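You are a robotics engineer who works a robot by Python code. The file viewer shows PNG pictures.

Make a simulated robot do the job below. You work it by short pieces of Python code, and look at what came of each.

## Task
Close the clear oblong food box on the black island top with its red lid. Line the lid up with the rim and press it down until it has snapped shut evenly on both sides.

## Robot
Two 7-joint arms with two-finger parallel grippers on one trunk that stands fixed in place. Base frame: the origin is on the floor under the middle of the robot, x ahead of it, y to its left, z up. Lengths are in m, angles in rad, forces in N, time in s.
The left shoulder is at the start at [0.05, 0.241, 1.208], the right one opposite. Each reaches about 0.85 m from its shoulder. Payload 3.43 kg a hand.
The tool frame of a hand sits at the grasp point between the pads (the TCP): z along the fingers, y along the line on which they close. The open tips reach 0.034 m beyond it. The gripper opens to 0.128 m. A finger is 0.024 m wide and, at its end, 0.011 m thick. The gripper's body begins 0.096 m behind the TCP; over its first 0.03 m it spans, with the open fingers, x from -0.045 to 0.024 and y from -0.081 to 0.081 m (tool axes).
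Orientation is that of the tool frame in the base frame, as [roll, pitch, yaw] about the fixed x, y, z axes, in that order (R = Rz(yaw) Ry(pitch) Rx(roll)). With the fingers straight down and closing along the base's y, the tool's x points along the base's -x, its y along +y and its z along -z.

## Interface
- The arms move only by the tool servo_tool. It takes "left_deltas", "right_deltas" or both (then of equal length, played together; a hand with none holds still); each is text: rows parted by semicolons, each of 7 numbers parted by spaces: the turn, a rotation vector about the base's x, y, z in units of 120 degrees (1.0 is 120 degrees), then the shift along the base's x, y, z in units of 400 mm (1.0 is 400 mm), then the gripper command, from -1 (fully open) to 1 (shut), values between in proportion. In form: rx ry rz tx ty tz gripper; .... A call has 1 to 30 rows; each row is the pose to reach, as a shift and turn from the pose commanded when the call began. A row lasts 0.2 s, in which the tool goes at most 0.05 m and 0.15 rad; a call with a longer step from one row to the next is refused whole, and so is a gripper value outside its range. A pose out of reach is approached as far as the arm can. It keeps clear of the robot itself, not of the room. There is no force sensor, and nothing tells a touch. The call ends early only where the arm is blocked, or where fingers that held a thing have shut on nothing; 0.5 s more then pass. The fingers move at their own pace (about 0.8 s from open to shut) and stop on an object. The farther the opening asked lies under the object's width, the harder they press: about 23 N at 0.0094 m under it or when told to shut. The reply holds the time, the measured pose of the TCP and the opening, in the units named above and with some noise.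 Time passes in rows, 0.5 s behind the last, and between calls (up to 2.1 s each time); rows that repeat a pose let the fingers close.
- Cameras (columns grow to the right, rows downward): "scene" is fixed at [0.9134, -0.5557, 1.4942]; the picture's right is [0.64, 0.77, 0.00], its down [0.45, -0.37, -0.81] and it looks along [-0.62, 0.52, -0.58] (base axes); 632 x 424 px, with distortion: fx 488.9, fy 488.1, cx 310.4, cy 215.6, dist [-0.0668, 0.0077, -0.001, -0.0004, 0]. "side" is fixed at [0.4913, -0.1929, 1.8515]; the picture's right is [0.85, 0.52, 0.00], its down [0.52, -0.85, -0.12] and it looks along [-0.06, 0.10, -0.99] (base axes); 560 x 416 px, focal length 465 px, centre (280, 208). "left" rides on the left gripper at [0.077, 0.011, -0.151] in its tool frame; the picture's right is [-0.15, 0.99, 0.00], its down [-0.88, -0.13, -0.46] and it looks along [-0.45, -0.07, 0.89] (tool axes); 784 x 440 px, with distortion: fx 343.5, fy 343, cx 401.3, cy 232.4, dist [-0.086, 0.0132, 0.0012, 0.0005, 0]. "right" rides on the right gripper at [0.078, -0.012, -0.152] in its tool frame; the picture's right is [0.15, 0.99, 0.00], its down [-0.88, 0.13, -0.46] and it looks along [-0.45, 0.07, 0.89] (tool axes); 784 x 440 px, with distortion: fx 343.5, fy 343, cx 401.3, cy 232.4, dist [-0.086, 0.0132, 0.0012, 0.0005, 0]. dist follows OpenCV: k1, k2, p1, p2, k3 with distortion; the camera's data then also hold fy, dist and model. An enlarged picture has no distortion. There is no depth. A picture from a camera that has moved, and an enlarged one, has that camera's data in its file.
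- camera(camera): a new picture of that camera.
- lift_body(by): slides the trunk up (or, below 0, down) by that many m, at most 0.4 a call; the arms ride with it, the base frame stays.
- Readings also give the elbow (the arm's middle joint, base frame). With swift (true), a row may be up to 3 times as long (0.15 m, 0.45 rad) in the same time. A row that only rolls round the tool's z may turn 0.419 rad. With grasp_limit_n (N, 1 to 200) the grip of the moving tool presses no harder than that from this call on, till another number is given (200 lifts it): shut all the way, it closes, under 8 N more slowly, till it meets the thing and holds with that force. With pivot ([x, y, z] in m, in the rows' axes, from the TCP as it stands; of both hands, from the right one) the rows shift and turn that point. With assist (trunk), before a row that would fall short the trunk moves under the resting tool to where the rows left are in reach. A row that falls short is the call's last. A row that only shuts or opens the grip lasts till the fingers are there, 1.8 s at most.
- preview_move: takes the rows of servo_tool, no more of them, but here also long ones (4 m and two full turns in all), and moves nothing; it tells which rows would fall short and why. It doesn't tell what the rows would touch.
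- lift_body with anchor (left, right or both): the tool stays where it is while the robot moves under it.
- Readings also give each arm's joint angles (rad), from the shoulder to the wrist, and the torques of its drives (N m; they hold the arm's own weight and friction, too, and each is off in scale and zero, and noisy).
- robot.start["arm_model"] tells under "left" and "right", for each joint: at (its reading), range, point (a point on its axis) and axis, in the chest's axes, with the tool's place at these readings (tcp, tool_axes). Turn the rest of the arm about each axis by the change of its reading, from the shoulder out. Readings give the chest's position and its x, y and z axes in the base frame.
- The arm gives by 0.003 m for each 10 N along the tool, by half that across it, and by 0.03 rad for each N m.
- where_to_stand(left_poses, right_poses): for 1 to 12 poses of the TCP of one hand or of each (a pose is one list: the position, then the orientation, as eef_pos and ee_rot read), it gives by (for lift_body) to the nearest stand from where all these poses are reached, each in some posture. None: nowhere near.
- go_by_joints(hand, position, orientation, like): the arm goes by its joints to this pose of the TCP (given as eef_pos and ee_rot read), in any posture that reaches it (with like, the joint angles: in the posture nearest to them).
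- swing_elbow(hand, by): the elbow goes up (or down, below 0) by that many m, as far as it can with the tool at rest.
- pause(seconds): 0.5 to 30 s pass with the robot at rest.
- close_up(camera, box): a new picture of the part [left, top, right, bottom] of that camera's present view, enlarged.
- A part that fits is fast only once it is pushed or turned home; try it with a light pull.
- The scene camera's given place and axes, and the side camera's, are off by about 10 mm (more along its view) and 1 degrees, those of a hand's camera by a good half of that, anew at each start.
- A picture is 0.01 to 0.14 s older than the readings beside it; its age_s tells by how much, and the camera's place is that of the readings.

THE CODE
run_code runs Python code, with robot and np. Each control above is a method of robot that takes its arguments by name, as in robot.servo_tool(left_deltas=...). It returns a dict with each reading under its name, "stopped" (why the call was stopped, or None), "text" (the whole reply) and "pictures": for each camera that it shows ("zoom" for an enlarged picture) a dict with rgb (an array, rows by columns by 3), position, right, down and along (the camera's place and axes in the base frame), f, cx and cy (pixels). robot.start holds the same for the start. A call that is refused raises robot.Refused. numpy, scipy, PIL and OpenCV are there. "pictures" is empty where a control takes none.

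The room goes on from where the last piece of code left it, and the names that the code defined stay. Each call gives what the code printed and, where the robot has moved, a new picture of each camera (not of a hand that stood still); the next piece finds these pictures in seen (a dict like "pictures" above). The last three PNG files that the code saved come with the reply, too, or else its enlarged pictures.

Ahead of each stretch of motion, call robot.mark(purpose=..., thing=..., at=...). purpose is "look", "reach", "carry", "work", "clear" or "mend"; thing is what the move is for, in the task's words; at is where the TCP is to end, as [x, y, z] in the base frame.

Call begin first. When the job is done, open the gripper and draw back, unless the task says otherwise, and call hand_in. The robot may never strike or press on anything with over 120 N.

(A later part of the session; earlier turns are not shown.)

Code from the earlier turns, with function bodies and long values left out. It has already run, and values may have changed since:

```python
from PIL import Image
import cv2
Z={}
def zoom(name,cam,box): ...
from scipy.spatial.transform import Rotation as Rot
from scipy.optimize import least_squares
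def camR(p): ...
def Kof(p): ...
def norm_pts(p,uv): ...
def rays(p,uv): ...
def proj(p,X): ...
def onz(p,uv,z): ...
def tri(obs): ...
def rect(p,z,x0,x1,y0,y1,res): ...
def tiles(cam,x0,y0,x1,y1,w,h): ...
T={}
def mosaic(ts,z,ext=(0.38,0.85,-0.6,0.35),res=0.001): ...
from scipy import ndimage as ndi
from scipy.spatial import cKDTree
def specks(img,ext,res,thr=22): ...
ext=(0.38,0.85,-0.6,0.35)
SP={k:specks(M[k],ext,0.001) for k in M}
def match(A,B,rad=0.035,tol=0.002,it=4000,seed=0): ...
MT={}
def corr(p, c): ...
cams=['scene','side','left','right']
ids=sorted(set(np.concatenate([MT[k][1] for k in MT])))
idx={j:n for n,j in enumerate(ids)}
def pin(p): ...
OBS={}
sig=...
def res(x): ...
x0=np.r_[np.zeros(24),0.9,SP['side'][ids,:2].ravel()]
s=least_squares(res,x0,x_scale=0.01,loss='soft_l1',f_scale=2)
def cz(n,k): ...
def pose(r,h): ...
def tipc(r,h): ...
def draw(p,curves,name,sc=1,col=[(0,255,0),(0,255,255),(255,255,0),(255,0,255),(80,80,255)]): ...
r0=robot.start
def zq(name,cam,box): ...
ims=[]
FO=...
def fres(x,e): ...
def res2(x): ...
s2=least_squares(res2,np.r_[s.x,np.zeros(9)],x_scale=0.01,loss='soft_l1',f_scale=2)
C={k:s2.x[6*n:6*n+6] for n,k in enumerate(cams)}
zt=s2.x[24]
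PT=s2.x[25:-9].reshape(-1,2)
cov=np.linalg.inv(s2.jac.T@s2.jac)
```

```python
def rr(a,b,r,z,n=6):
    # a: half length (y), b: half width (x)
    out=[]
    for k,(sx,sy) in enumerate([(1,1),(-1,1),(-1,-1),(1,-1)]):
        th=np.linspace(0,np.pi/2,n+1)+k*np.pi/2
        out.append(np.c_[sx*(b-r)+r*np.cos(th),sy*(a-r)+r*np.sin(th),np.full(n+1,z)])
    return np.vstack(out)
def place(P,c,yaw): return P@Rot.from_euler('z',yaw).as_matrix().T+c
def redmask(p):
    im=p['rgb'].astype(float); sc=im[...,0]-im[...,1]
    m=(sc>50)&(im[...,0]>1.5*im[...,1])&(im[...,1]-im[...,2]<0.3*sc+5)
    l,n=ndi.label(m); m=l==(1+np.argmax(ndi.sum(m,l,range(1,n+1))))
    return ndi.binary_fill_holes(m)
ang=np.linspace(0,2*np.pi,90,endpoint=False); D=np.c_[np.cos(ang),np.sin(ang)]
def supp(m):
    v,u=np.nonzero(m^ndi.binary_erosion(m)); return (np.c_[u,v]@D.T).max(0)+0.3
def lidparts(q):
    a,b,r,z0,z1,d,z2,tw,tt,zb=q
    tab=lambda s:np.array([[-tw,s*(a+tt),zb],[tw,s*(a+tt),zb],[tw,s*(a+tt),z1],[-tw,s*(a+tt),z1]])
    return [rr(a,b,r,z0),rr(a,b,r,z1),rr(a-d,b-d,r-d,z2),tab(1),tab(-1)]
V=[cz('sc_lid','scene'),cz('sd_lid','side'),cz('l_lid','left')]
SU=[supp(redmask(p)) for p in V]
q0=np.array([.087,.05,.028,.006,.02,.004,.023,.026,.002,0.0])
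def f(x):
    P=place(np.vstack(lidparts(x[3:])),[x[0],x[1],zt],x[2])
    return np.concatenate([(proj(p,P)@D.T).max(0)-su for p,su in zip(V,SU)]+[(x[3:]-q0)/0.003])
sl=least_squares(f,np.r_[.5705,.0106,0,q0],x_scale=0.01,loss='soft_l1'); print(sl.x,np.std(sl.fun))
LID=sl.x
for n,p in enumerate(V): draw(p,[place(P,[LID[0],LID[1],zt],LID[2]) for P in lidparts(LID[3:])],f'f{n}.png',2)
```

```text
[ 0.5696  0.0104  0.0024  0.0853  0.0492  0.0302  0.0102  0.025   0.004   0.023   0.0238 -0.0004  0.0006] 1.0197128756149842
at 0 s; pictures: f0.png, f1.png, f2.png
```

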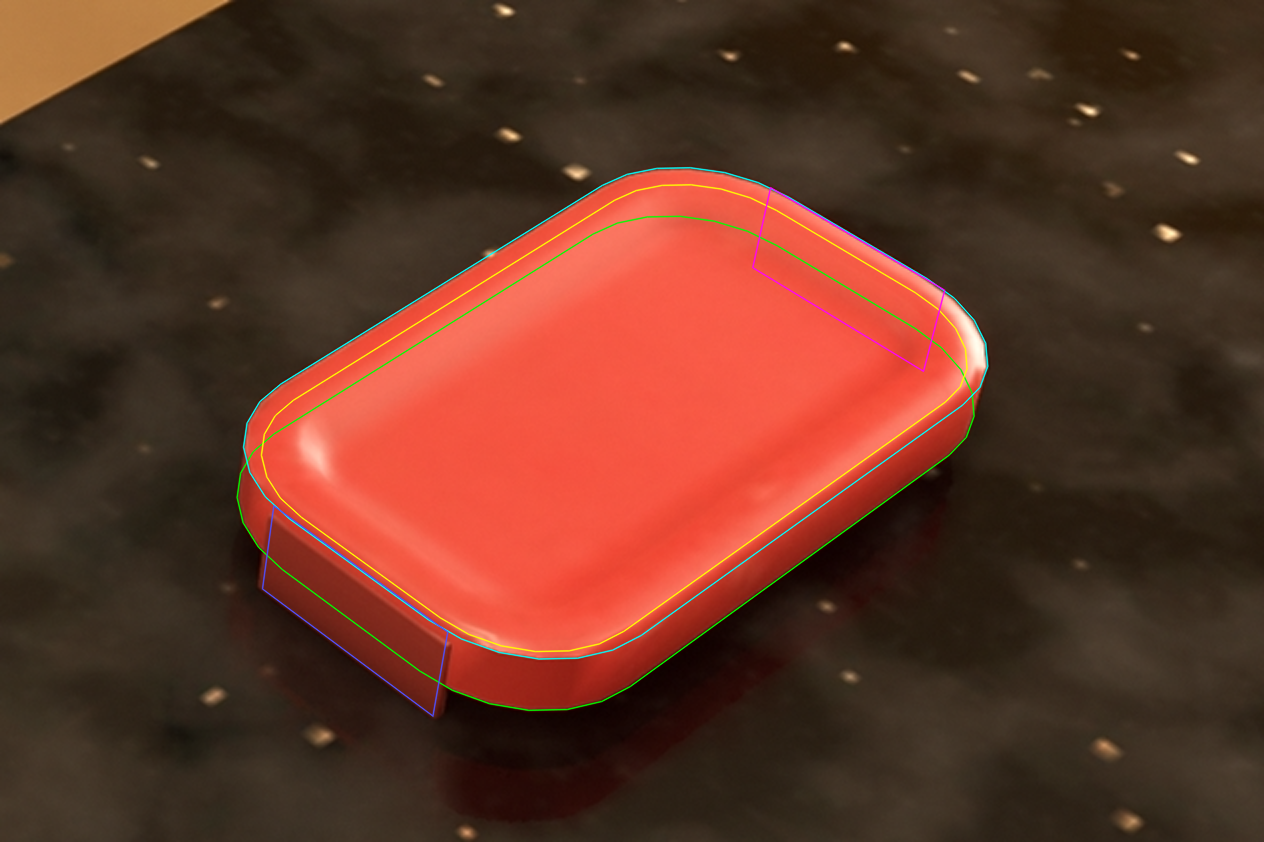

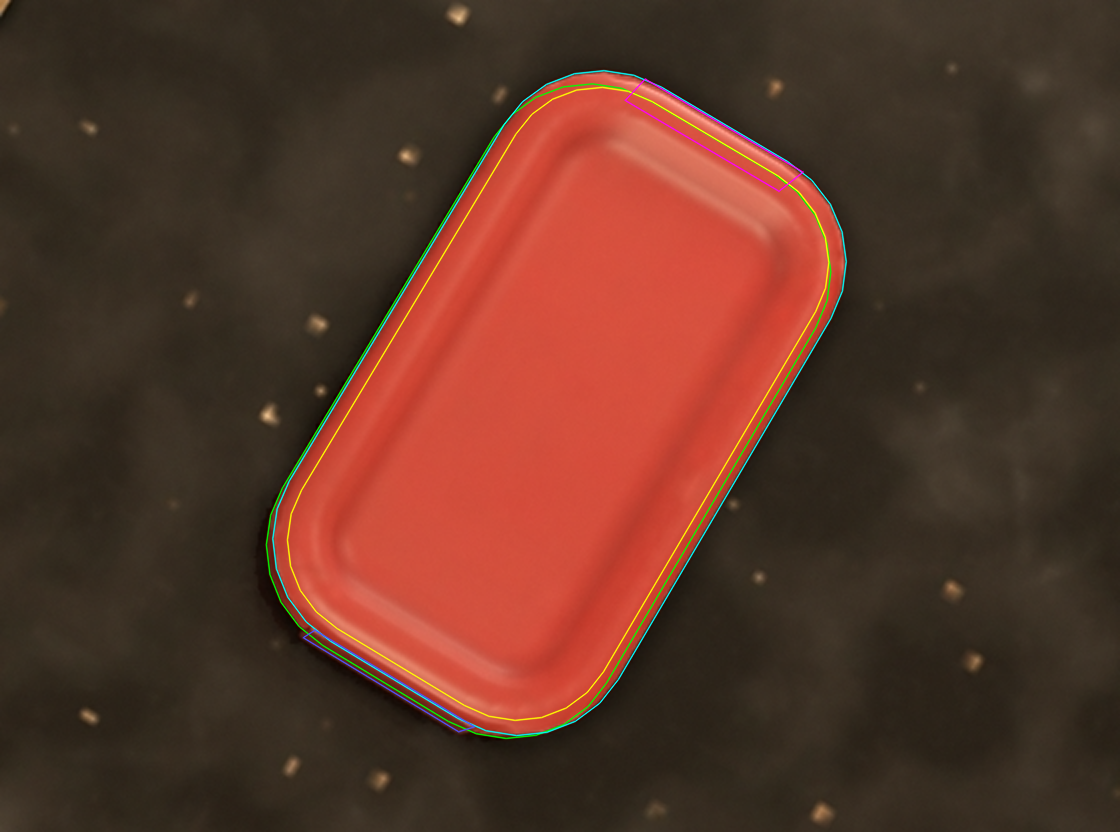

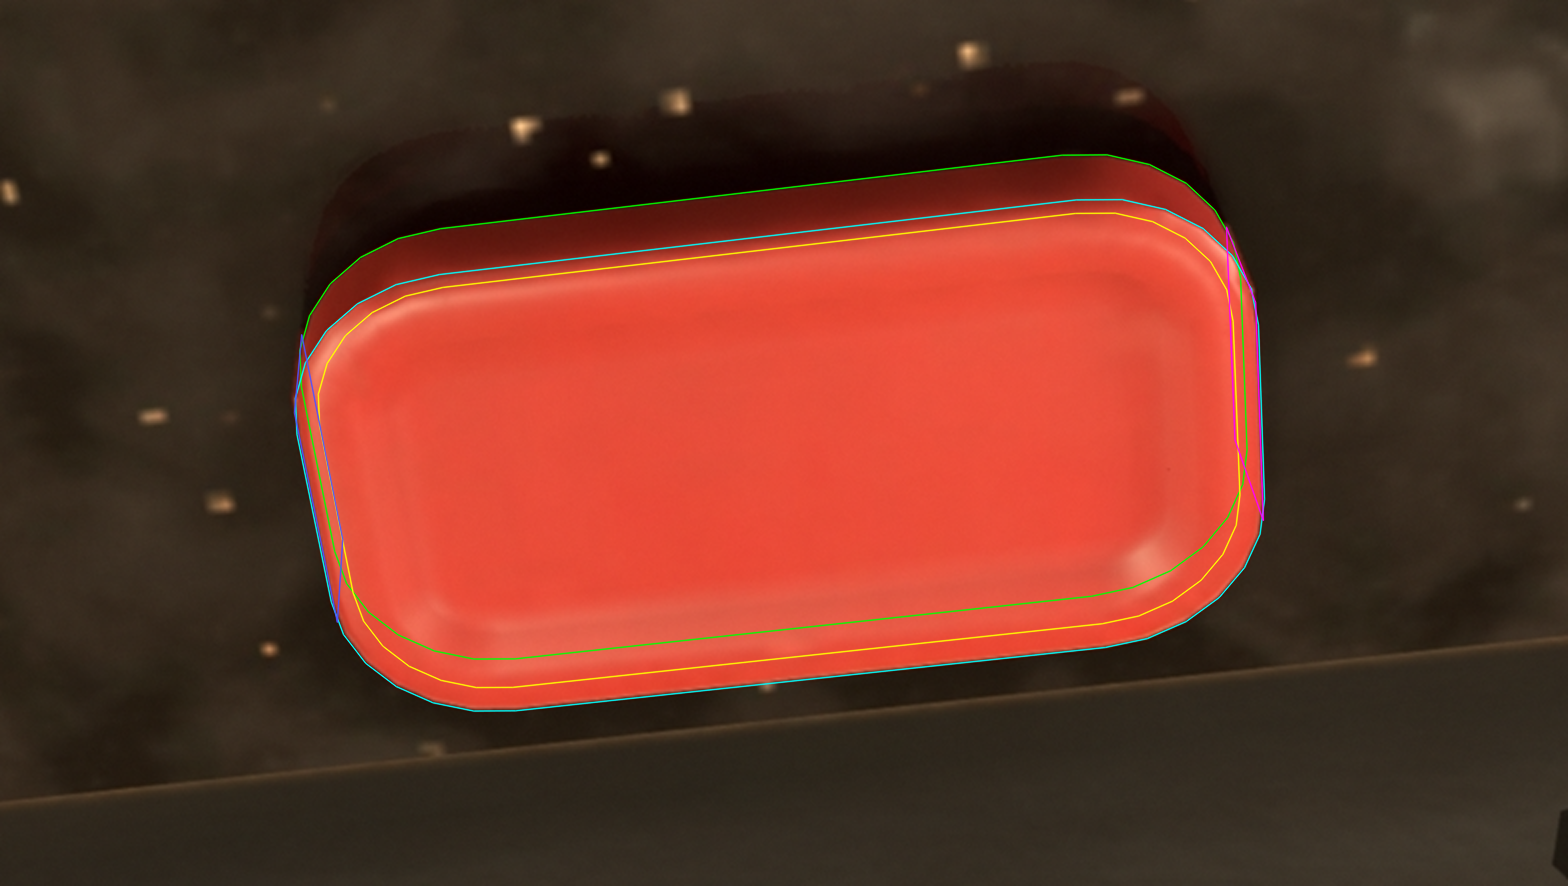

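```python
def dense(P,step=0.003):
    out=[]
    for A,B in zip(P,np.roll(P,-1,0)):
        n=max(1,int(np.linalg.norm(B-A)/step)); out+= [A+(B-A)*(k+.5)/n for k in range(n)]
    return np.array(out)
def hull(p,P):
    uv=proj(p,P).astype(np.float32); return cv2.convexHull(uv)[:,0].astype(float)
def edgepts(p,P,w=6,thr=5):
    H=hull(p,P); pts=dense(H,5); g=ndi.gaussian_filter(p['rgb'].astype(float).mean(2),0.7)
    tg=np.roll(pts,-1,0)-np.roll(pts,1,0); tg/=np.linalg.norm(tg,axis=1)[:,None]; nr=np.c_[tg[:,1],-tg[:,0]]
    if ((pts-pts.mean(0))*nr).sum()<0: nr=-nr
    ts=np.arange(-w,w+.01,.25); out=[]
    for q,n in zip(pts,nr):
        l=q+ts[:,None]*n; v=ndi.map_coordinates(g,[l[:,1],l[:,0]],order=1); d=-np.gradient(v)*4
        k=np.argmax(d)
        if d[k]>thr and v.max()<215 and v[-1]<110: out.append(l[k])
    return np.array(out)
def sd(H,pts):
    H=H.astype(np.float64); E=np.roll(H,-1,0)-H; N=np.c_[E[:,1],-E[:,0]]; N/=np.linalg.norm(N,axis=1)[:,None]+1e-12
    if ((H-H.mean(0))*N).sum()<0:N=-N
    return (pts@N.T-(H*N).sum(1)).max(1)
from scipy.spatial import ConvexHull
def hull(p,P):
    uv=proj(p,P); return uv[ConvexHull(uv).vertices]
def rim(x): return [place(rr(x[3],x[4],x[5],z),[x[0],x[1],zt],x[2]) for z in (x[6],x[6]-x[7])]
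VB=[cz('sc_box','scene'),cz('sd_box','side'),cz('r_box','right')]
xb=np.array([.5104,-.3096,-0.02,.081,.045,.026,.056,.003])
for w in (9,6,4,3):
    E=[edgepts(p,np.vstack(rim(xb)),w) for p in VB]
    sb=least_squares(lambda x:np.concatenate([sd(hull(p,np.vstack(rim(x))),e) for p,e in zip(VB,E)]),xb,x_scale=.01,loss='cauchy',f_scale=0.7); xb=sb.x
    print(xb,[len(e) for e in E],np.median(abs(sb.fun)))
BOX=xb.copy()
for n,p in enumerate(VB): draw(p,rim(xb),f'f{n}.png',2)
```

```text
[ 0.51   -0.3087 -0.0247  0.0811  0.045   0.0256  0.0594  0.0034] [145, 148, 254] 0.25052711075326783
[ 0.51   -0.3087 -0.0249  0.0811  0.045   0.0256  0.0594  0.0034] [137, 151, 255] 0.2577415346278258
[ 0.51   -0.3087 -0.0248  0.0811  0.045   0.0256  0.0594  0.0033] [134, 152, 255] 0.2485759473710374
[ 0.51   -0.3088 -0.0248  0.0811  0.045   0.0256  0.0594  0.0034] [137, 151, 254] 0.24828172310157015
at 0 s; pictures: f0.png, f1.png, f2.png
```

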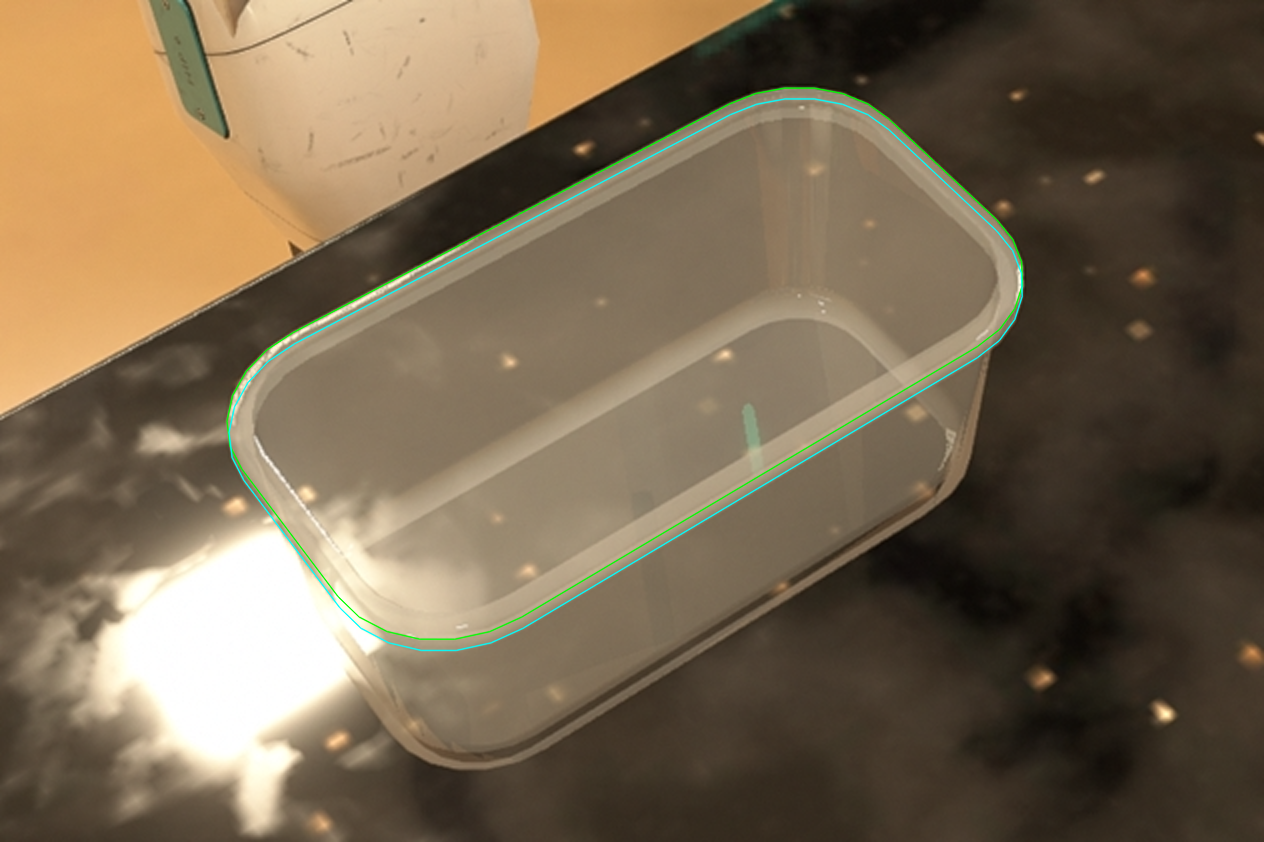

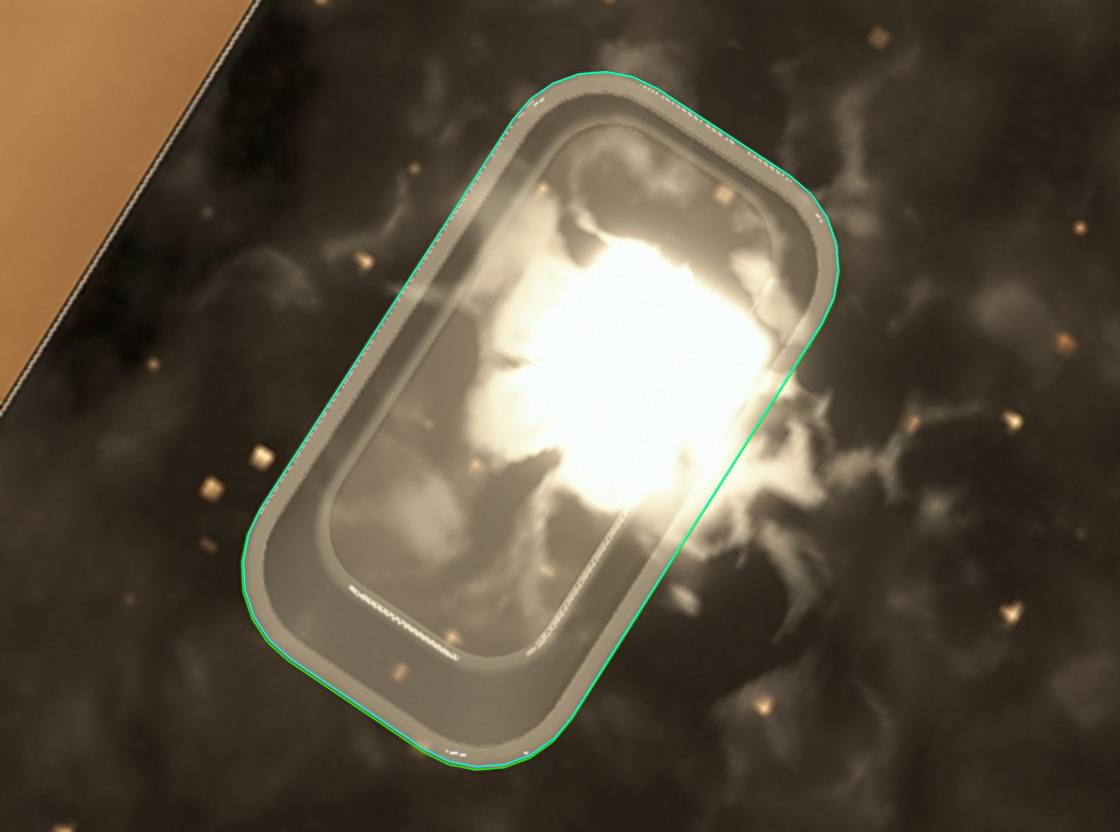

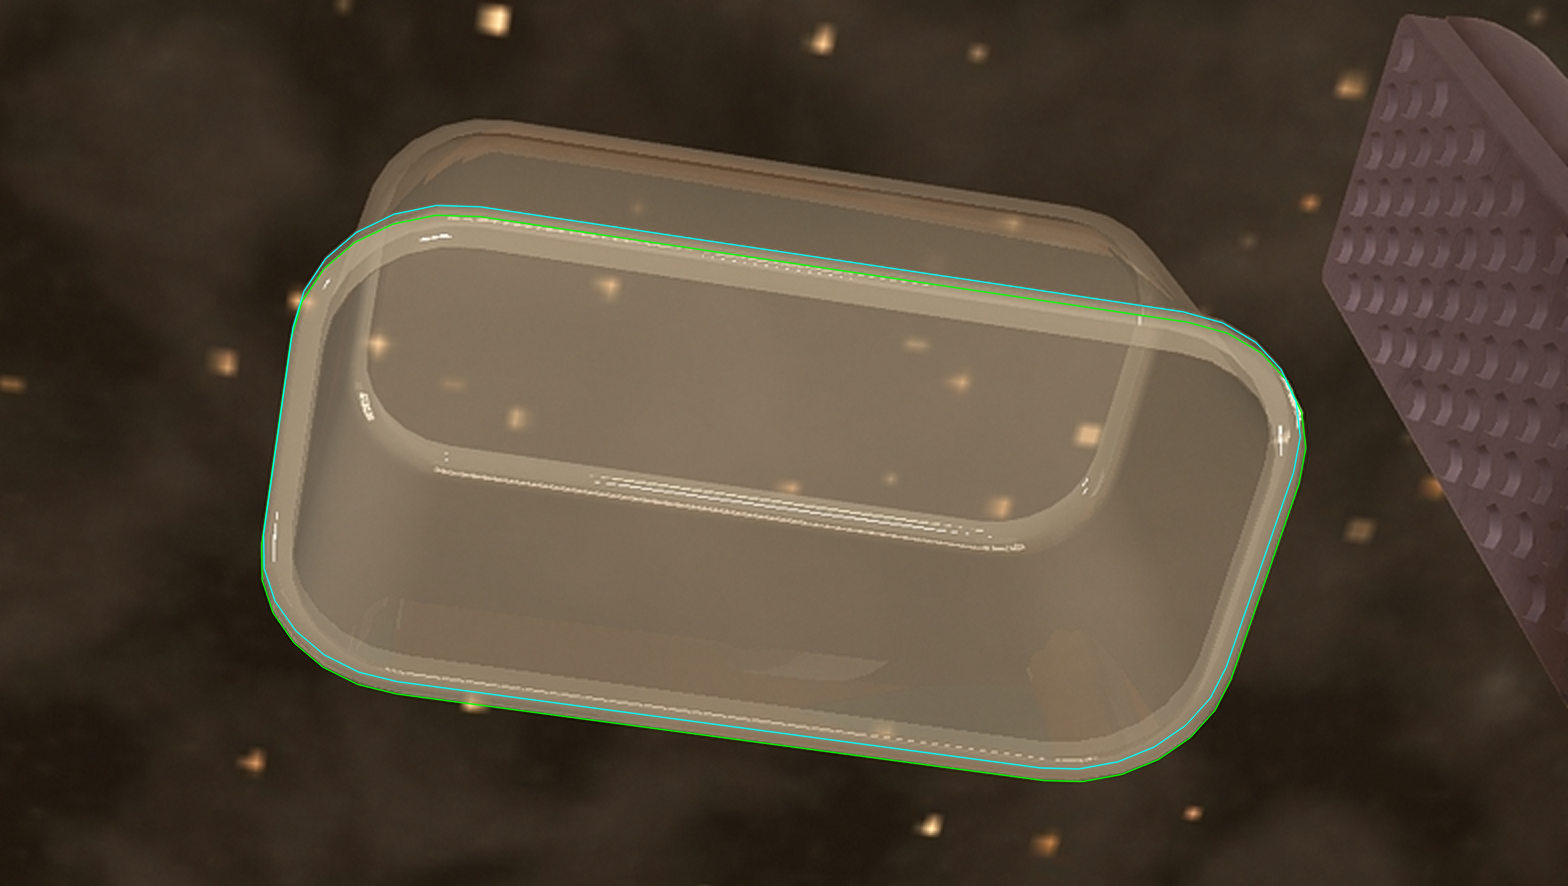

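```python
from scipy.spatial.transform import Slerp
def Rdown(yaw): return Rot.from_euler('xyz',[np.pi,0,yaw])
CMD={h:[np.array(r0[h+'_eef_pos']),Rot.from_euler('xyz',r0[h+'_ee_rot'])] for h in('left','right')}
def gcmd(o): return float(np.clip(1-2*o/0.128,-1,1))
def rows(h,path):
    p0,R0=CMD[h]; out=[]
    for p,R,g in path:
        rv=(R*R0.inv()).as_rotvec()/np.radians(120); t=(np.array(p)-p0)/0.4
        out.append(' '.join('%.6f'%v for v in [*rv,*t,g]))
    return '; '.join(out)
Rg=Rdown(np.pi/2+LID[2]); pg=np.array([LID[0],LID[1],zt+0.034+0.004])
print(robot.preview_move(right_deltas=rows('right',[(pg+[0,0,.06],Rg,-1),(pg,Rg,-1),(pg+[0,0,.09],Rg,-1),([BOX[0],BOX[1],pg[2]+.08],Rg,-1),([BOX[0],BOX[1],pg[2]+.03],Rg,-1)]))['text'])
print(robot.where_to_stand(right_poses=[[*pg,np.pi,0,np.pi/2],[BOX[0],BOX[1],pg[2]+.04,np.pi,0,np.pi/2]])['text'])
```

```text
right hand would fall short: row 1, 2, 3, 4 (row 1: joint 1, 2 at its end (1 is at the shoulder); short by 0.199 m and 0.681 rad; another posture of the arm reaches the last pose; with assist the robot looks for a place from which the rows are in reach)
by: 0.0
at 0 s; pictures: scene, side
```

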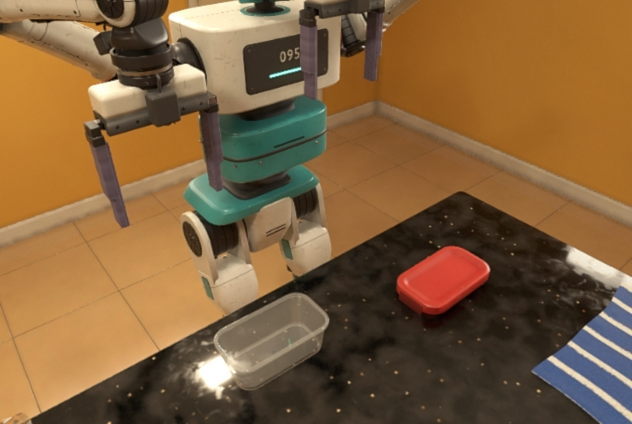

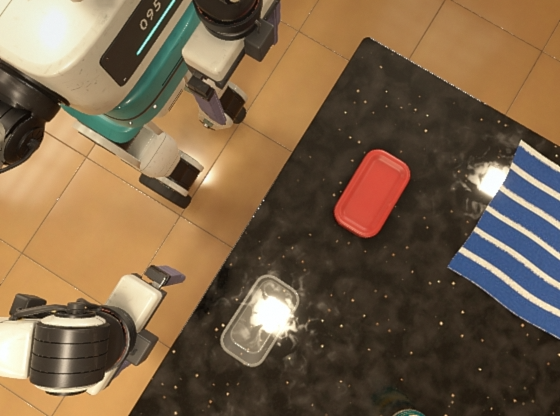

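```python
AM=robot.start['arm_model']
def fk(h,q,chest=np.array([0,0,1.208])):
    m=AM[h]; R=np.eye(3); t=np.zeros(3); pts=[]
    for i in range(7):
        a=np.array(m['axis'][i]);a/=np.linalg.norm(a); p=np.array(m['point'][i])
        pts.append(R@p+t+chest)
        Ri=Rot.from_rotvec(a*(q[i]-m['at'][i])).as_matrix()
        t=R@(p-Ri@p)+t; R=R@Ri
    return R@np.array(m['tcp'])+t+chest,R@np.array(m['tool_axes']).T,np.array(pts)
def ik(h,p,R,q0,chest=np.array([0,0,1.208]),w=0.003):
    lo,hi=np.array(AM[h]['range']).T
    def f(q):
        t,Rm,_=fk(h,q,chest); return np.r_[t-p,0.3*(Rot.from_matrix(Rm)*R.inv()).as_rotvec(),w*(q-q0)]
    s=least_squares(f,np.clip(q0,lo+1e-4,hi-1e-4),bounds=(lo,hi)); return s.x,np.linalg.norm(s.fun[:6])
q=np.array(AM['right']['at']); p0,R0=CMD['right']; sl_=Slerp([0,1],Rot.concatenate([R0,Rg]))
for u in np.linspace(0,1,9):
    q,e=ik('right',p0+(pg+[0,0,.06]-p0)*u,sl_(u),q); print(round(u,2),q,round(e,4),fk('right',q)[2][3])
q,e=ik('right',pg,Rg,q);print(q,e,fk('right',q)[2][3])
pl,Rl=CMD['left']
for pL in ([0.3045,0.15,1.2364],[0.3045,0.25,1.2364],[0.33,0.33,1.2]):
    rp=[(p0,R0,-1),(pg+[0,0,.06],Rg,-1),(pg,Rg,-1),(pg+[0,0,.09],Rg,-1),([BOX[0],BOX[1],pg[2]+.08],Rg,-1),([BOX[0],BOX[1],pg[2]+.03],Rg,-1)]
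    print(pL,robot.preview_move(right_deltas=rows('right',rp),left_deltas=rows('left',[(pL,Rl,-1)]*6))['text'])
```

```text
0.0 [-0.1386  2.181   0.4225  1.8667 -0.9233  1.6032 -2.6588] 0.0 [ 0.0936 -0.4906  1.388 ]
0.12 [-0.276   2.3313  0.4667  1.8694 -0.8503  1.4425 -2.4056] 0.0 [ 0.1272 -0.4596  1.415 ]
0.25 [-0.4     2.4898  0.5067  1.8367 -0.7778  1.3085 -2.1662] 0.0 [ 0.1644 -0.4216  1.4336]
0.38 [-0.5793  2.5656  0.6612  1.7693 -0.8135  1.2792 -1.8597] 0.0 [ 0.2092 -0.3998  1.4225]
0.5 [-0.8845  2.5656  1.0083  1.6673 -1.018   1.3986 -1.4784] 0.0001 [ 0.265  -0.3959  1.3703]
0.62 [-1.1519  2.5656  1.3138  1.6257 -1.2266  1.4915 -1.1632] 0.0208 [ 0.2992 -0.3938  1.3133]
0.75 [-1.1519  2.5656  1.2658  1.6648 -1.2372  1.3474 -0.9453] 0.0632 [ 0.2995 -0.3941  1.3124]
0.88 [-1.1519  2.5656  1.2218  1.6969 -1.2499  1.2118 -0.7312] 0.107 [ 0.2997 -0.3943  1.3116]
1.0 [-1.1519  2.5656  1.1824  1.7234 -1.264   1.0873 -0.5194] 0.152 [ 0.2998 -0.3945  1.3109]
[-1.1519  2.5656  1.058   1.7678 -1.2899  0.9517 -0.5111] 0.16364347254226386 [ 0.3002 -0.3954  1.3086]
[0.3045, 0.15, 1.2364] right hand would fall short: row 2, 3, 4, 5 (row 2: joint 1, 2 at its end (1 is at the shoulder); short by 0.199 m and 0.681 rad; another posture of the arm reaches the last pose; with assist the robot looks for a place from which the rows are in reach)
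[0.3045, 0.25, 1.2364] right hand would fall short: row 2, 3, 4, 5 (row 2: joint 1, 2 at its end (1 is at the shoulder); short by 0.199 m and 0.681 rad; another posture of the arm reaches the last pose; with assist the robot looks for a place from which the rows are in reach)
[0.33, 0.33, 1.2] right hand would fall short: row 2, 3, 4, 5 (row 2: joint 1, 2 at its end (1 is at the shoulder); short by 0.197 m and 0.681 rad; another posture of the arm reaches the last pose; with assist the robot looks for a place from which the rows are in reach)
at 0 s; pictures: scene, side
```

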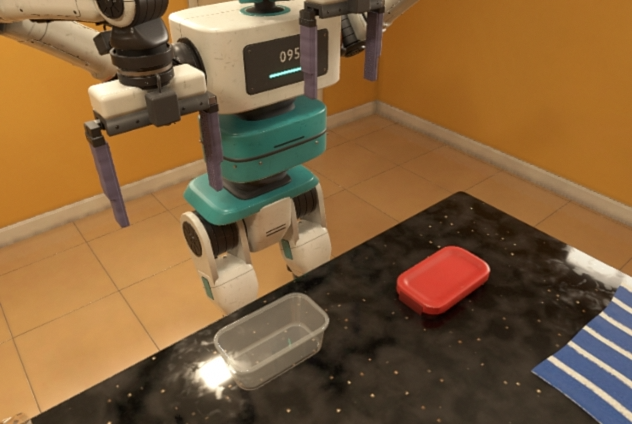

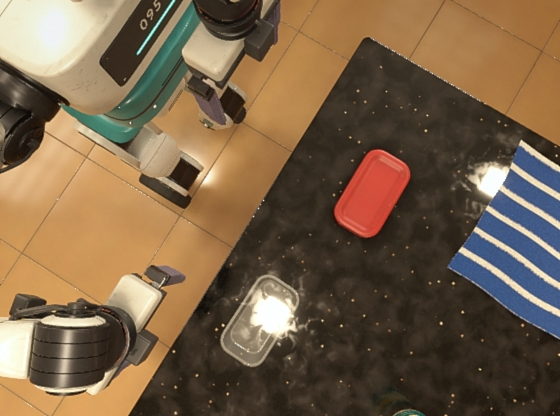

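```python
rng=np.random.default_rng(0)
def sols(h,p,R,n=60):
    lo,hi=np.array(AM[h]['range']).T; out=[]
    for _ in range(n):
        q,e=ik(h,p,R,rng.uniform(lo,hi),w=0.001)
        q,e=ik(h,p,R,q,w=0.001)
        if e<3e-4: out.append(q)
    return out
qr=np.array(AM['right']['at'])
So=sols('right',pg+[0,0,.09],Rg); So.sort(key=lambda q:np.linalg.norm(q-qr))
for q in So: print(q,fk('right',q)[2][3],round(np.linalg.norm(q-qr),2))
print('path')
for u in np.linspace(0,1,11):
    t,R,P=fk('right',qr+(So[0]-qr)*u); print(t,R[:,2],P[3])
print('left tilted')
for tilt in (30,40,45,50,55):
  for yw in (np.pi/2,-np.pi/2):
    R=Rot.from_euler('x',-np.radians(tilt))*Rdown(yw)
    a=sols('left',np.array([BOX[0],BOX[1],0.972])-0.015*R.as_matrix()[:,2],R,10); print(tilt,yw,len(a),a[:1])
```

```text
[ 1.3773 -0.2391 -0.643   0.7574 -2.4866  2.007  -0.8896] [ 0.3459 -0.156   1.1663] 4.03
[ 1.3772 -0.2392 -0.6427  0.7574 -2.487   2.0071 -0.8897] [ 0.3459 -0.1559  1.1663] 4.03
[ 1.5574 -0.1031 -1.195   0.7573 -1.86    1.8165 -0.7511] [ 0.3566 -0.1906  1.2113] 4.06
[ 1.5879 -0.0925 -1.2742  0.7573 -1.7764  1.7844 -0.7428] [ 0.3568 -0.1934  1.2191] 4.08
[ 1.7413 -0.0765 -1.6583  0.7572 -1.3811  1.6256 -0.7416] [ 0.3535 -0.1975  1.2585] 4.25
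[ 1.7515 -0.0775 -1.6838  0.7572 -1.3551  1.6152 -0.7437] [ 0.353  -0.1973  1.2611] 4.26
[ 1.7924 -0.0842 -1.7863  0.7572 -1.25    1.5741 -0.7551] [ 0.3507 -0.1955  1.2714] 4.32
[ 1.8411 -0.0981 -1.9112  0.7572 -1.121   1.5258 -0.7747] [ 0.3474 -0.1919  1.2835] 4.4
[ 1.8606 -0.1055 -1.9624  0.7572 -1.0676  1.5068 -0.7845] [ 0.3458 -0.19    1.2883] 4.43
[ 2.051  -0.2617 -2.5655  0.757  -0.4043  1.3374 -0.9731] [ 0.3208 -0.1503  1.3302] 4.91
[ 2.051  -0.2617 -2.5655  0.757  -0.4043  1.3374 -0.9731] [ 0.3208 -0.1503  1.3302] 4.91
[ 1.3772 -0.2392 -0.6426  0.7572  0.6544 -2.0071  2.2516] [ 0.3459 -0.1559  1.1663] 7.08
[ 1.3772 -0.2392 -0.6426  0.7572  0.6544 -2.0071  2.2516] [ 0.3459 -0.1559  1.1663] 7.08
[ 1.3772 -0.2392 -0.6426  0.7572  0.6544 -2.0071  2.2516] [ 0.3459 -0.1559  1.1663] 7.08
[ 1.3772 -0.2392 -0.6426  0.7572  0.6544 -2.0071  2.2516] [ 0.3459 -0.1559  1.1663] 7.08
[ 1.3772 -0.2392 -0.6426  0.7572  0.6544 -2.0071  2.2516] [ 0.3459 -0.1559  1.1663] 7.08
[ 1.4579 -0.159  -0.9162  0.7572  0.9757 -1.9224  2.3379] [ 0.3531 -0.1763  1.1859] 7.21
[ 1.6392 -0.0805 -1.4045  0.7572  1.5006 -1.7306  2.4062] [ 0.3565 -0.1965  1.2323] 7.45
[ 1.675  -0.0761 -1.4939  0.7571  1.5926 -1.6935  2.4071] [ 0.3558 -0.1976  1.2415] 7.49
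[ 1.7515 -0.0775 -1.6839  0.7571  1.7866 -1.6152  2.3977] [ 0.353  -0.1973  1.2611] 7.59
[ 1.7604 -0.0786 -1.706   0.7571  1.8093 -1.6063  2.3956] [ 0.3525 -0.197   1.2633] 7.6
[ 1.7715 -0.0802 -1.7338  0.7571  1.8376 -1.5951  2.3927] [ 0.3519 -0.1966  1.2661] 7.62
[ 1.89   -0.119  -2.0418  0.7571  2.1577 -1.4784  2.3396] [ 0.3431 -0.1866  1.2954] 7.79
[ 1.9333 -0.1442 -2.1638  0.7571  2.2883 -1.4375  2.3081] [ 0.3386 -0.1801  1.3056] 7.86
path
[ 0.3659 -0.3663  1.1736] [-0.0001  0.0003 -1.    ] [ 0.0932 -0.491   1.3875]
[ 0.3821 -0.4381  1.17  ] [ 0.1354  0.1011 -0.9856] [ 0.0674 -0.5284  1.325 ]
[ 0.3942 -0.4918  1.1368] [ 0.2201  0.1965 -0.9555] [ 0.0623 -0.5483  1.2531]
[ 0.4136 -0.5141  1.0821] [ 0.2526  0.2941 -0.9218] [ 0.0796 -0.5493  1.1815]
[ 0.4454 -0.4984  1.0212] [ 0.2348  0.3907 -0.8901] [ 0.1172 -0.5313  1.1197]
[ 0.4868 -0.4459  0.9703] [ 0.1715  0.4704 -0.8657] [ 0.1692 -0.4955  1.0753]
[ 0.5294 -0.3646  0.9409] [ 0.0756  0.5092 -0.8573] [ 0.2274 -0.4441  1.0536]
[ 0.5636 -0.2669  0.9372] [-0.0271  0.4843 -0.8745] [ 0.2824 -0.3803  1.0559]
[ 0.5827 -0.1657  0.9568] [-0.0984  0.3838 -0.9182] [ 0.325  -0.308   1.0798]
[ 0.5844 -0.0714  0.9939] [-0.0981  0.2139 -0.9719] [ 0.3476 -0.2317  1.1193]
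[0.5696 0.0104 1.0428] [ 0.  0. -1.] [ 0.3459 -0.156   1.1663]
left tilted
30 1.5707963267948966 0 []
30 -1.5707963267948966 0 []
40 1.5707963267948966 0 []
40 -1.5707963267948966 0 []
45 1.5707963267948966 3 [array([ 1.4391, -0.3834, -1.5568,  0.5967, -1.1606,  0.8848,  2.3451])]
45 -1.5707963267948966 6 [array([ 1.3243, -0.4013, -1.2434,  0.5972,  1.6065, -0.9929,  2.3755])]
50 1.5707963267948966 4 [array([ 1.146 , -0.4013, -0.9012,  0.6913, -1.8765,  1.0617,  2.3333])]
50 -1.5707963267948966 6 [array([ 1.2718, -0.3368, -1.2372,  0.6913, -1.5075,  0.9245, -0.7884])]
55 1.5707963267948966 4 [array([ 1.2481, -0.2798, -1.2895,  0.7537,  1.7501, -0.8318, -0.8449])]
55 -1.5707963267948966 6 [array([ 1.43  , -0.2664, -1.6974,  0.7532, -0.8516,  0.6684, -0.9605])]
at 0 s; pictures: none, as the robot has not moved
```

```python
def ik3(h,p,R,j3,q0):
    lo,hi=np.array(AM[h]['range']).T
    def f(q):
        t,Rm,_=fk(h,q); return np.r_[t-p,0.3*(Rot.from_matrix(Rm)*R.inv()).as_rotvec(),0.1*(q[2]-j3)]
    s=least_squares(f,q0,bounds=(lo,hi)); return s.x,np.linalg.norm(s.fun)
def evalpath(q):
    e=fk('right',q)[0]; a=fk('right',qr)[0]; dev=0;zmin=9;tip=9
    for u in np.linspace(0,1,41):
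        t,R,P=fk('right',qr+(q-qr)*u); v=np.clip((t-a)@(e-a)/((e-a)@(e-a)),0,1)
        dev=max(dev,np.linalg.norm(t-a-v*(e-a))); zmin=min(zmin,t[2]); tip=min(tip,*[(t+R@[0,s*.075,.034])[2] for s in(1,-1)])
    return np.array([dev,zmin,tip])
for p in ([.5696,.0104,1.05],[.5696,.0104,1.10],[.5696,.0104,1.14],[.55,-.04,1.08],[.54,-.07,1.10]):
    for j3 in (-1.2,-1.5,-1.8,-2.1):
        q,e=ik3('right',np.array(p),Rg,j3,So[4]); print(p,j3,q,round(e,4),evalpath(q),fk('right',q)[2][3])
Rt=Rot.from_euler('x',-np.radians(50))*Rdown(np.pi/2)
Rt2=Rot.from_euler('x',-np.radians(50))*Rdown(-np.pi/2)
for R in (Rt,Rt2):
    lp=[(pg+[0,.03,.06],R,-1),(pg,R,-1),(pg+[0,0,.09],R,-1),([BOX[0],BOX[1]+.012,pg[2]+.08],R,-1),([BOX[0],BOX[1]+.012,pg[2]+.03],R,-1)]
    print(robot.preview_move(left_deltas=rows('left',lp))['text'])
```

```text
[0.5696, 0.0104, 1.05] -1.2 [ 1.5748 -0.1058 -1.2     0.748  -1.8453  1.8225 -0.7534] 0.0 [0.2088 0.9581 0.928 ] [ 0.3563 -0.1898  1.2165]
[0.5696, 0.0104, 1.05] -1.5 [ 1.6915 -0.0797 -1.5     0.748  -1.5332  1.7003 -0.7387] 0.0 [0.1903 0.9659 0.9373] [ 0.3551 -0.1965  1.2464]
[0.5696, 0.0104, 1.05] -1.8 [ 1.8103 -0.0891 -1.8     0.7479 -1.2263  1.5798 -0.7621] 0.0 [0.173  0.9721 0.9416] [ 0.3494 -0.1941  1.2765]
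[0.5696, 0.0104, 1.05] -2.1 [ 1.9222 -0.1335 -2.1     0.7478 -0.9127  1.4714 -0.8216] 0.0 [0.1573 0.9766 0.9394] [ 0.3398 -0.1827  1.3035]
[0.5696, 0.0104, 1.1] -1.2 [ 1.687  -0.1455 -1.2     0.6451 -1.7883  1.874  -0.7943] 0.0 [0.2044 0.9864 0.9513] [ 0.3512 -0.1777  1.2505]
[0.5696, 0.0104, 1.1] -1.5 [ 1.7879 -0.123  -1.5     0.645  -1.4743  1.7684 -0.7878] 0.0 [0.1881 0.9908 0.9578] [ 0.3478 -0.1832  1.2751]
[0.5696, 0.0104, 1.1] -1.8 [ 1.8906 -0.1311 -1.8     0.645  -1.1662  1.6661 -0.8143] 0.0 [0.1735 0.9939 0.9629] [ 0.3408 -0.1812  1.2995]
[0.5696, 0.0104, 1.1] -2.1 [ 1.987  -0.1692 -2.1     0.6449 -0.8558  1.5763 -0.8707] 0.0 [0.161  0.9952 0.9669] [ 0.3309 -0.1718  1.3212]
[0.5696, 0.0104, 1.14] -1.2 [ 1.7869 -0.2054 -1.2     0.496  -1.7579  1.9109 -0.8642] 0.0 [0.2065 1.0034 0.9644] [ 0.3412 -0.1596  1.2794]
[0.5696, 0.0104, 1.14] -1.5 [ 1.8646 -0.1883 -1.5     0.496  -1.4426  1.8303 -0.8617] 0.0 [0.1928 1.003  0.9669] [ 0.3375 -0.1634  1.2965]
[0.5696, 0.0104, 1.14] -1.8 [ 1.9438 -0.1945 -1.8     0.4959 -1.1333  1.7529 -0.8849] 0.0 [0.1816 1.0015 0.9685] [ 0.3314 -0.162   1.3133]
[0.5696, 0.0104, 1.14] -2.1 [ 2.018  -0.2235 -2.1     0.4958 -0.8253  1.6859 -0.9304] 0.0 [0.173  0.9984 0.9693] [ 0.3235 -0.1555  1.328 ]
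[0.55, -0.04, 1.08] -1.2 [ 1.5923  0.0995 -1.2     1.0376 -1.7479  1.9013 -0.6605] 0.0 [0.174  0.9976 0.9636] [ 0.3602 -0.2533  1.2219]
[0.55, -0.04, 1.08] -1.5 [ 1.7463  0.1339 -1.5     1.0376 -1.4672  1.7394 -0.6544] 0.0 [0.1565 1.0081 0.9736] [ 0.3549 -0.2627  1.2635]
[0.55, -0.04, 1.08] -1.8 [ 1.9028  0.1215 -1.8     1.0375 -1.1935  1.5833 -0.6929] 0.0 [0.1402 1.017  0.9815] [ 0.3447 -0.2593  1.3048]
[0.55, -0.04, 1.08] -2.1 [ 2.0513  0.0625 -2.1     1.0374 -0.9053  1.4407 -0.7748] 0.0 [0.1246 1.0251 0.9878] [ 0.33   -0.2432  1.3426]
[0.54, -0.07, 1.1] -1.2 [ 1.621   0.1985 -1.2     1.1445 -1.6874  1.9371 -0.6395] 0.0 [0.1572 1.0183 0.9821] [ 0.3569 -0.2839  1.2307]
[0.54, -0.07, 1.1] -1.5 [ 1.7864  0.2349 -1.5     1.1444 -1.4271  1.7661 -0.6419] 0.0 [0.1415 1.0282 0.9905] [ 0.3488 -0.2938  1.2749]
[0.54, -0.07, 1.1] -1.8 [ 1.9544  0.2219 -1.8     1.1444 -1.1738  1.6028 -0.6875] 0.0 [0.1269 1.0364 0.9964] [ 0.3362 -0.2903  1.3186]
[0.54, -0.07, 1.1] -2.1 [ 2.1141  0.1592 -2.1     1.1443 -0.9038  1.4525 -0.776 ] 0.0 [0.1131 1.0437 1.001 ] [ 0.3196 -0.2732  1.3591]
left hand would fall short: row 1, 2, 3, 4, 5 (row 1: joint 7 at its end (1 is at the shoulder); short by 0.114 m and 0.576 rad; the last pose is in reach with the trunk moved by -0.05 m; with assist the robot looks for a place from which the rows are in reach)
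every row is in reach
at 0 s; pictures: scene, side
```

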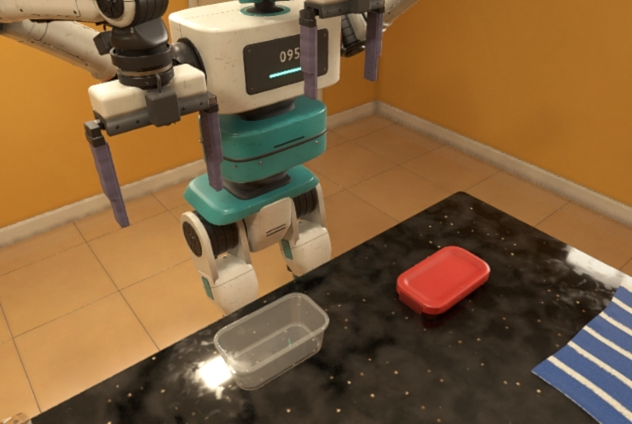

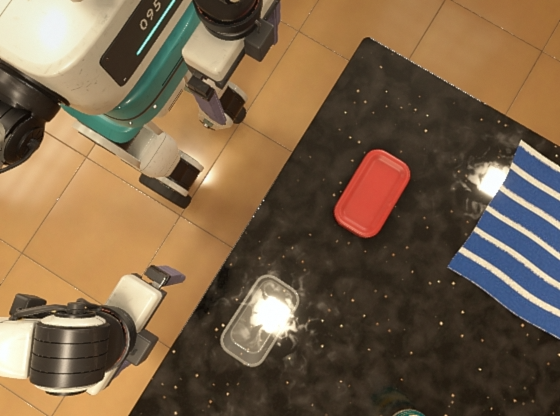

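```python
for p,yw in (([.51,-.12,1.10],np.pi/2+.3),([.52,-.10,1.10],np.pi/2+.2),([.49,-.14,1.11],np.pi/2+.4),([.50,-.11,1.10],np.pi/2+.3)):
    for j3 in (-1.6,-1.8,-2.0):
        q,e=ik3('right',np.array(p),Rdown(yw),j3,So[4]); print(p,j3,q,round(e,4),evalpath(q),fk('right',q)[2][3])
```

```text
[0.51, -0.12, 1.1] -1.6 [ 1.8612  0.4378 -1.6     1.399  -1.3265  1.7074 -0.8964] 0.0 [0.1153 1.0476 1.0006] [ 0.3274 -0.3544  1.2903]
[0.51, -0.12, 1.1] -1.8 [ 1.9912  0.4224 -1.8     1.399  -1.1869  1.5904 -0.9346] 0.0 [0.1074 1.0525 1.0031] [ 0.3173 -0.3504  1.3226]
[0.51, -0.12, 1.1] -2.0 [ 2.1176  0.3826 -2.      1.3989 -1.0377  1.4767 -0.9908] 0.0 [0.0994 1.0574 1.0052] [ 0.3058 -0.34    1.354 ]
[0.52, -0.1, 1.1] -1.6 [ 1.8549  0.3639 -1.6     1.3163 -1.3308  1.7064 -0.8057] 0.0 [0.1218 1.0427 0.9983] [ 0.3351 -0.3327  1.2907]
[0.52, -0.1, 1.1] -1.8 [ 1.9795  0.3487 -1.8     1.3162 -1.1801  1.5909 -0.8435] 0.0 [0.1132 1.0481 1.0014] [ 0.3253 -0.3287  1.3223]
[0.52, -0.1, 1.1] -2.0 [ 2.1004  0.3095 -2.      1.3162 -1.0202  1.4795 -0.9002] 0.0 [0.1046 1.0532 1.0041] [ 0.3138 -0.3182  1.3529]
[0.49, -0.14, 1.11] -1.6 [ 1.8948  0.5235 -1.6     1.5083 -1.2974  1.7195 -0.9695] 0.0 [0.1037 1.0605 1.0102] [ 0.3142 -0.3788  1.2961]
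[0.49, -0.14, 1.11] -1.8 [ 2.032   0.508  -1.8     1.5083 -1.1724  1.6023 -1.0106] 0.0 [0.097  1.0649 1.0118] [ 0.3031 -0.3749  1.3287]
[0.49, -0.14, 1.11] -2.0 [ 2.1658  0.4675 -2.      1.5082 -1.0374  1.4871 -1.0685] 0.0 [0.0902 1.0693 1.0131] [ 0.2907 -0.3646  1.3609]
[0.5, -0.11, 1.1] -1.6 [ 1.8675  0.4308 -1.6     1.4357 -1.3153  1.7    -0.8531] 0.0 [0.1118 1.0508 1.0036] [ 0.3276 -0.3524  1.2923]
[0.5, -0.11, 1.1] -1.8 [ 2.0012  0.4149 -1.8     1.4357 -1.1765  1.5798 -0.8937] 0.0 [0.1036 1.0566 1.0065] [ 0.3169 -0.3482  1.3256]
[0.5, -0.11, 1.1] -2.0 [ 2.1314  0.3738 -2.      1.4356 -1.0272  1.4628 -0.953 ] 0.0 [0.0954 1.0623 1.0092] [ 0.3045 -0.3374  1.358 ]
at 0 s; pictures: none, as the robot has not moved
```

```python
p1=np.array([.49,-.14,1.11]); yw=np.pi/2+.4
q1,e=ik3('right',p1,Rdown(yw),-1.7,So[4])
robot.mark(purpose='reach',thing='red lid',at=[float(v) for v in pg])
r=robot.go_by_joints(hand='right',position=p1.tolist(),orientation=[np.pi,0,yw],like=q1.tolist())
print(r['text']); r1=r
CMD['right']=[p1,Rdown(yw)]
Rb=Rdown(np.pi/2+BOX[2])
print(robot.preview_move(right_deltas=rows('right',[(pg+[0,0,.06],Rg,-1),(pg,Rg,-1),(pg+[0,0,.09],Rg,-1),([BOX[0],BOX[1],pg[2]+.08],Rb,-1),([BOX[0],BOX[1],pg[2]+.03],Rb,-1)]))['text'])
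```

```text
time_s: 4.7
left_eef_pos: [0.3044, -0.0031, 1.2364]
left_ee_rot: [3.142, 0.0, 3.141]
left_opening: 0.1282
left_joint angles: [2.229, 0.215, -1.405, 1.662, -0.887, 1.777, -1.566]
left_joint torques: [9.87, 2.27, 4.51, -3.88, -0.05, 0.04, 0.08]
left_elbow: [0.2926, 0.2889, 1.3987]
right_eef_pos: [0.4893, -0.1401, 1.1098]
right_ee_rot: [-3.141, 0.0, 1.968]
right_opening: 0.1281
right_joint angles: [1.967, 0.518, -1.705, 1.508, -1.232, 1.658, -0.988]
right_joint torques: [14.22, -0.94, 5.53, -2.64, -0.03, 0.07, 0.1]
right_elbow: [0.3089, -0.3776, 1.3126]
trunk travel left (down, up): [-0.379, 0.022]
chest position: [0.0005, -0.0003, 1.2078]
chest axes: [[1.0, 0.0, 0.0001], [0.0, 1.0, -0.0002], [-0.0001, 0.0002, 1.0]]
every row is in reach
at 5 s; pictures: scene, right, side
```

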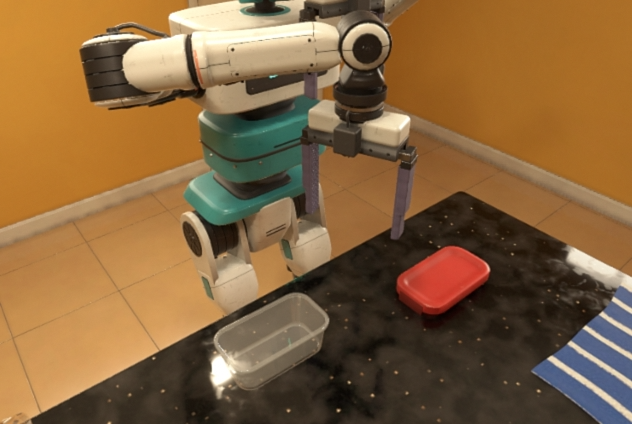

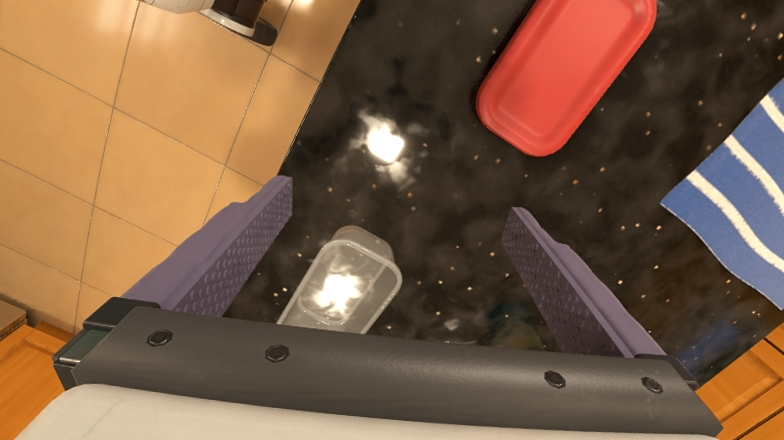

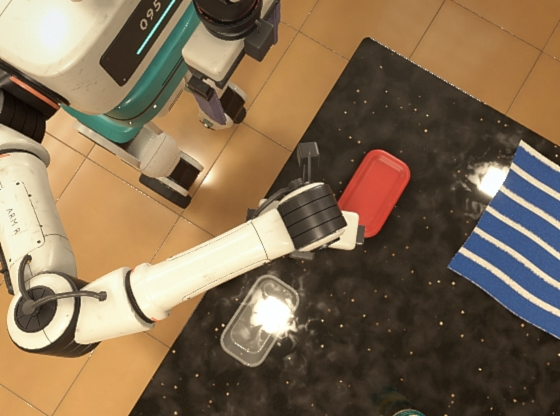

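```python
def checkcam(cam,box=None,rad=0.004):
    p=robot.camera(camera=cam)['pictures'][cam] if box is None else robot.close_up(camera=cam,box=box)['pictures']['zoom']
    p=corr(p,C[cam]); im=rect(p,zt,*ext,0.001); sp=specks(im,ext,0.001)
    d,n=cKDTree(PT).query(sp[:,:2]); m=d<rad
    A=sp[m,:2];B=PT[n[m]]
    a=A[:,0]+1j*A[:,1];b=B[:,0]+1j*B[:,1]; s=((b-b.mean())*(a-a.mean()).conj()).sum()/(abs(a-a.mean())**2).sum()
    print(cam,m.sum(),'offset',np.median(B-A,0),'scale',abs(s),'rot',np.angle(s),'at',A.mean(0))
    return p
p=checkcam('right'); checkcam('right',[280,60,680,320]); checkcam('scene'); checkcam('side')
draw(p,[place(P,[LID[0],LID[1],zt],LID[2]) for P in lidparts(LID[3:])[:2]]+rim(BOX),'f0.png',2)
zq('a','scene',[285,170,425,260]); draw(cz('a','scene'),tipc(r1,'right'),'f1.png',2)
```

```text
right 47 offset [ 0.0006 -0.0004] scale 0.998779791866618 rot 0.0019283539726492982 at [ 0.6057 -0.1329]
right 40 offset [ 0.0004 -0.0005] scale 0.9984788814571678 rot 0.0018220049795022782 at [ 0.6004 -0.1585]
scene 69 offset [ 0.0007 -0.    ] scale 0.9991618900786102 rot -0.00036962091905496964 at [ 0.5941 -0.07  ]
side 86 offset [ 0.0009 -0.0003] scale 0.9999647587672241 rot -8.157612868085539e-05 at [ 0.5931 -0.0687]
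at 5 s; pictures: f0.png, f1.png
```

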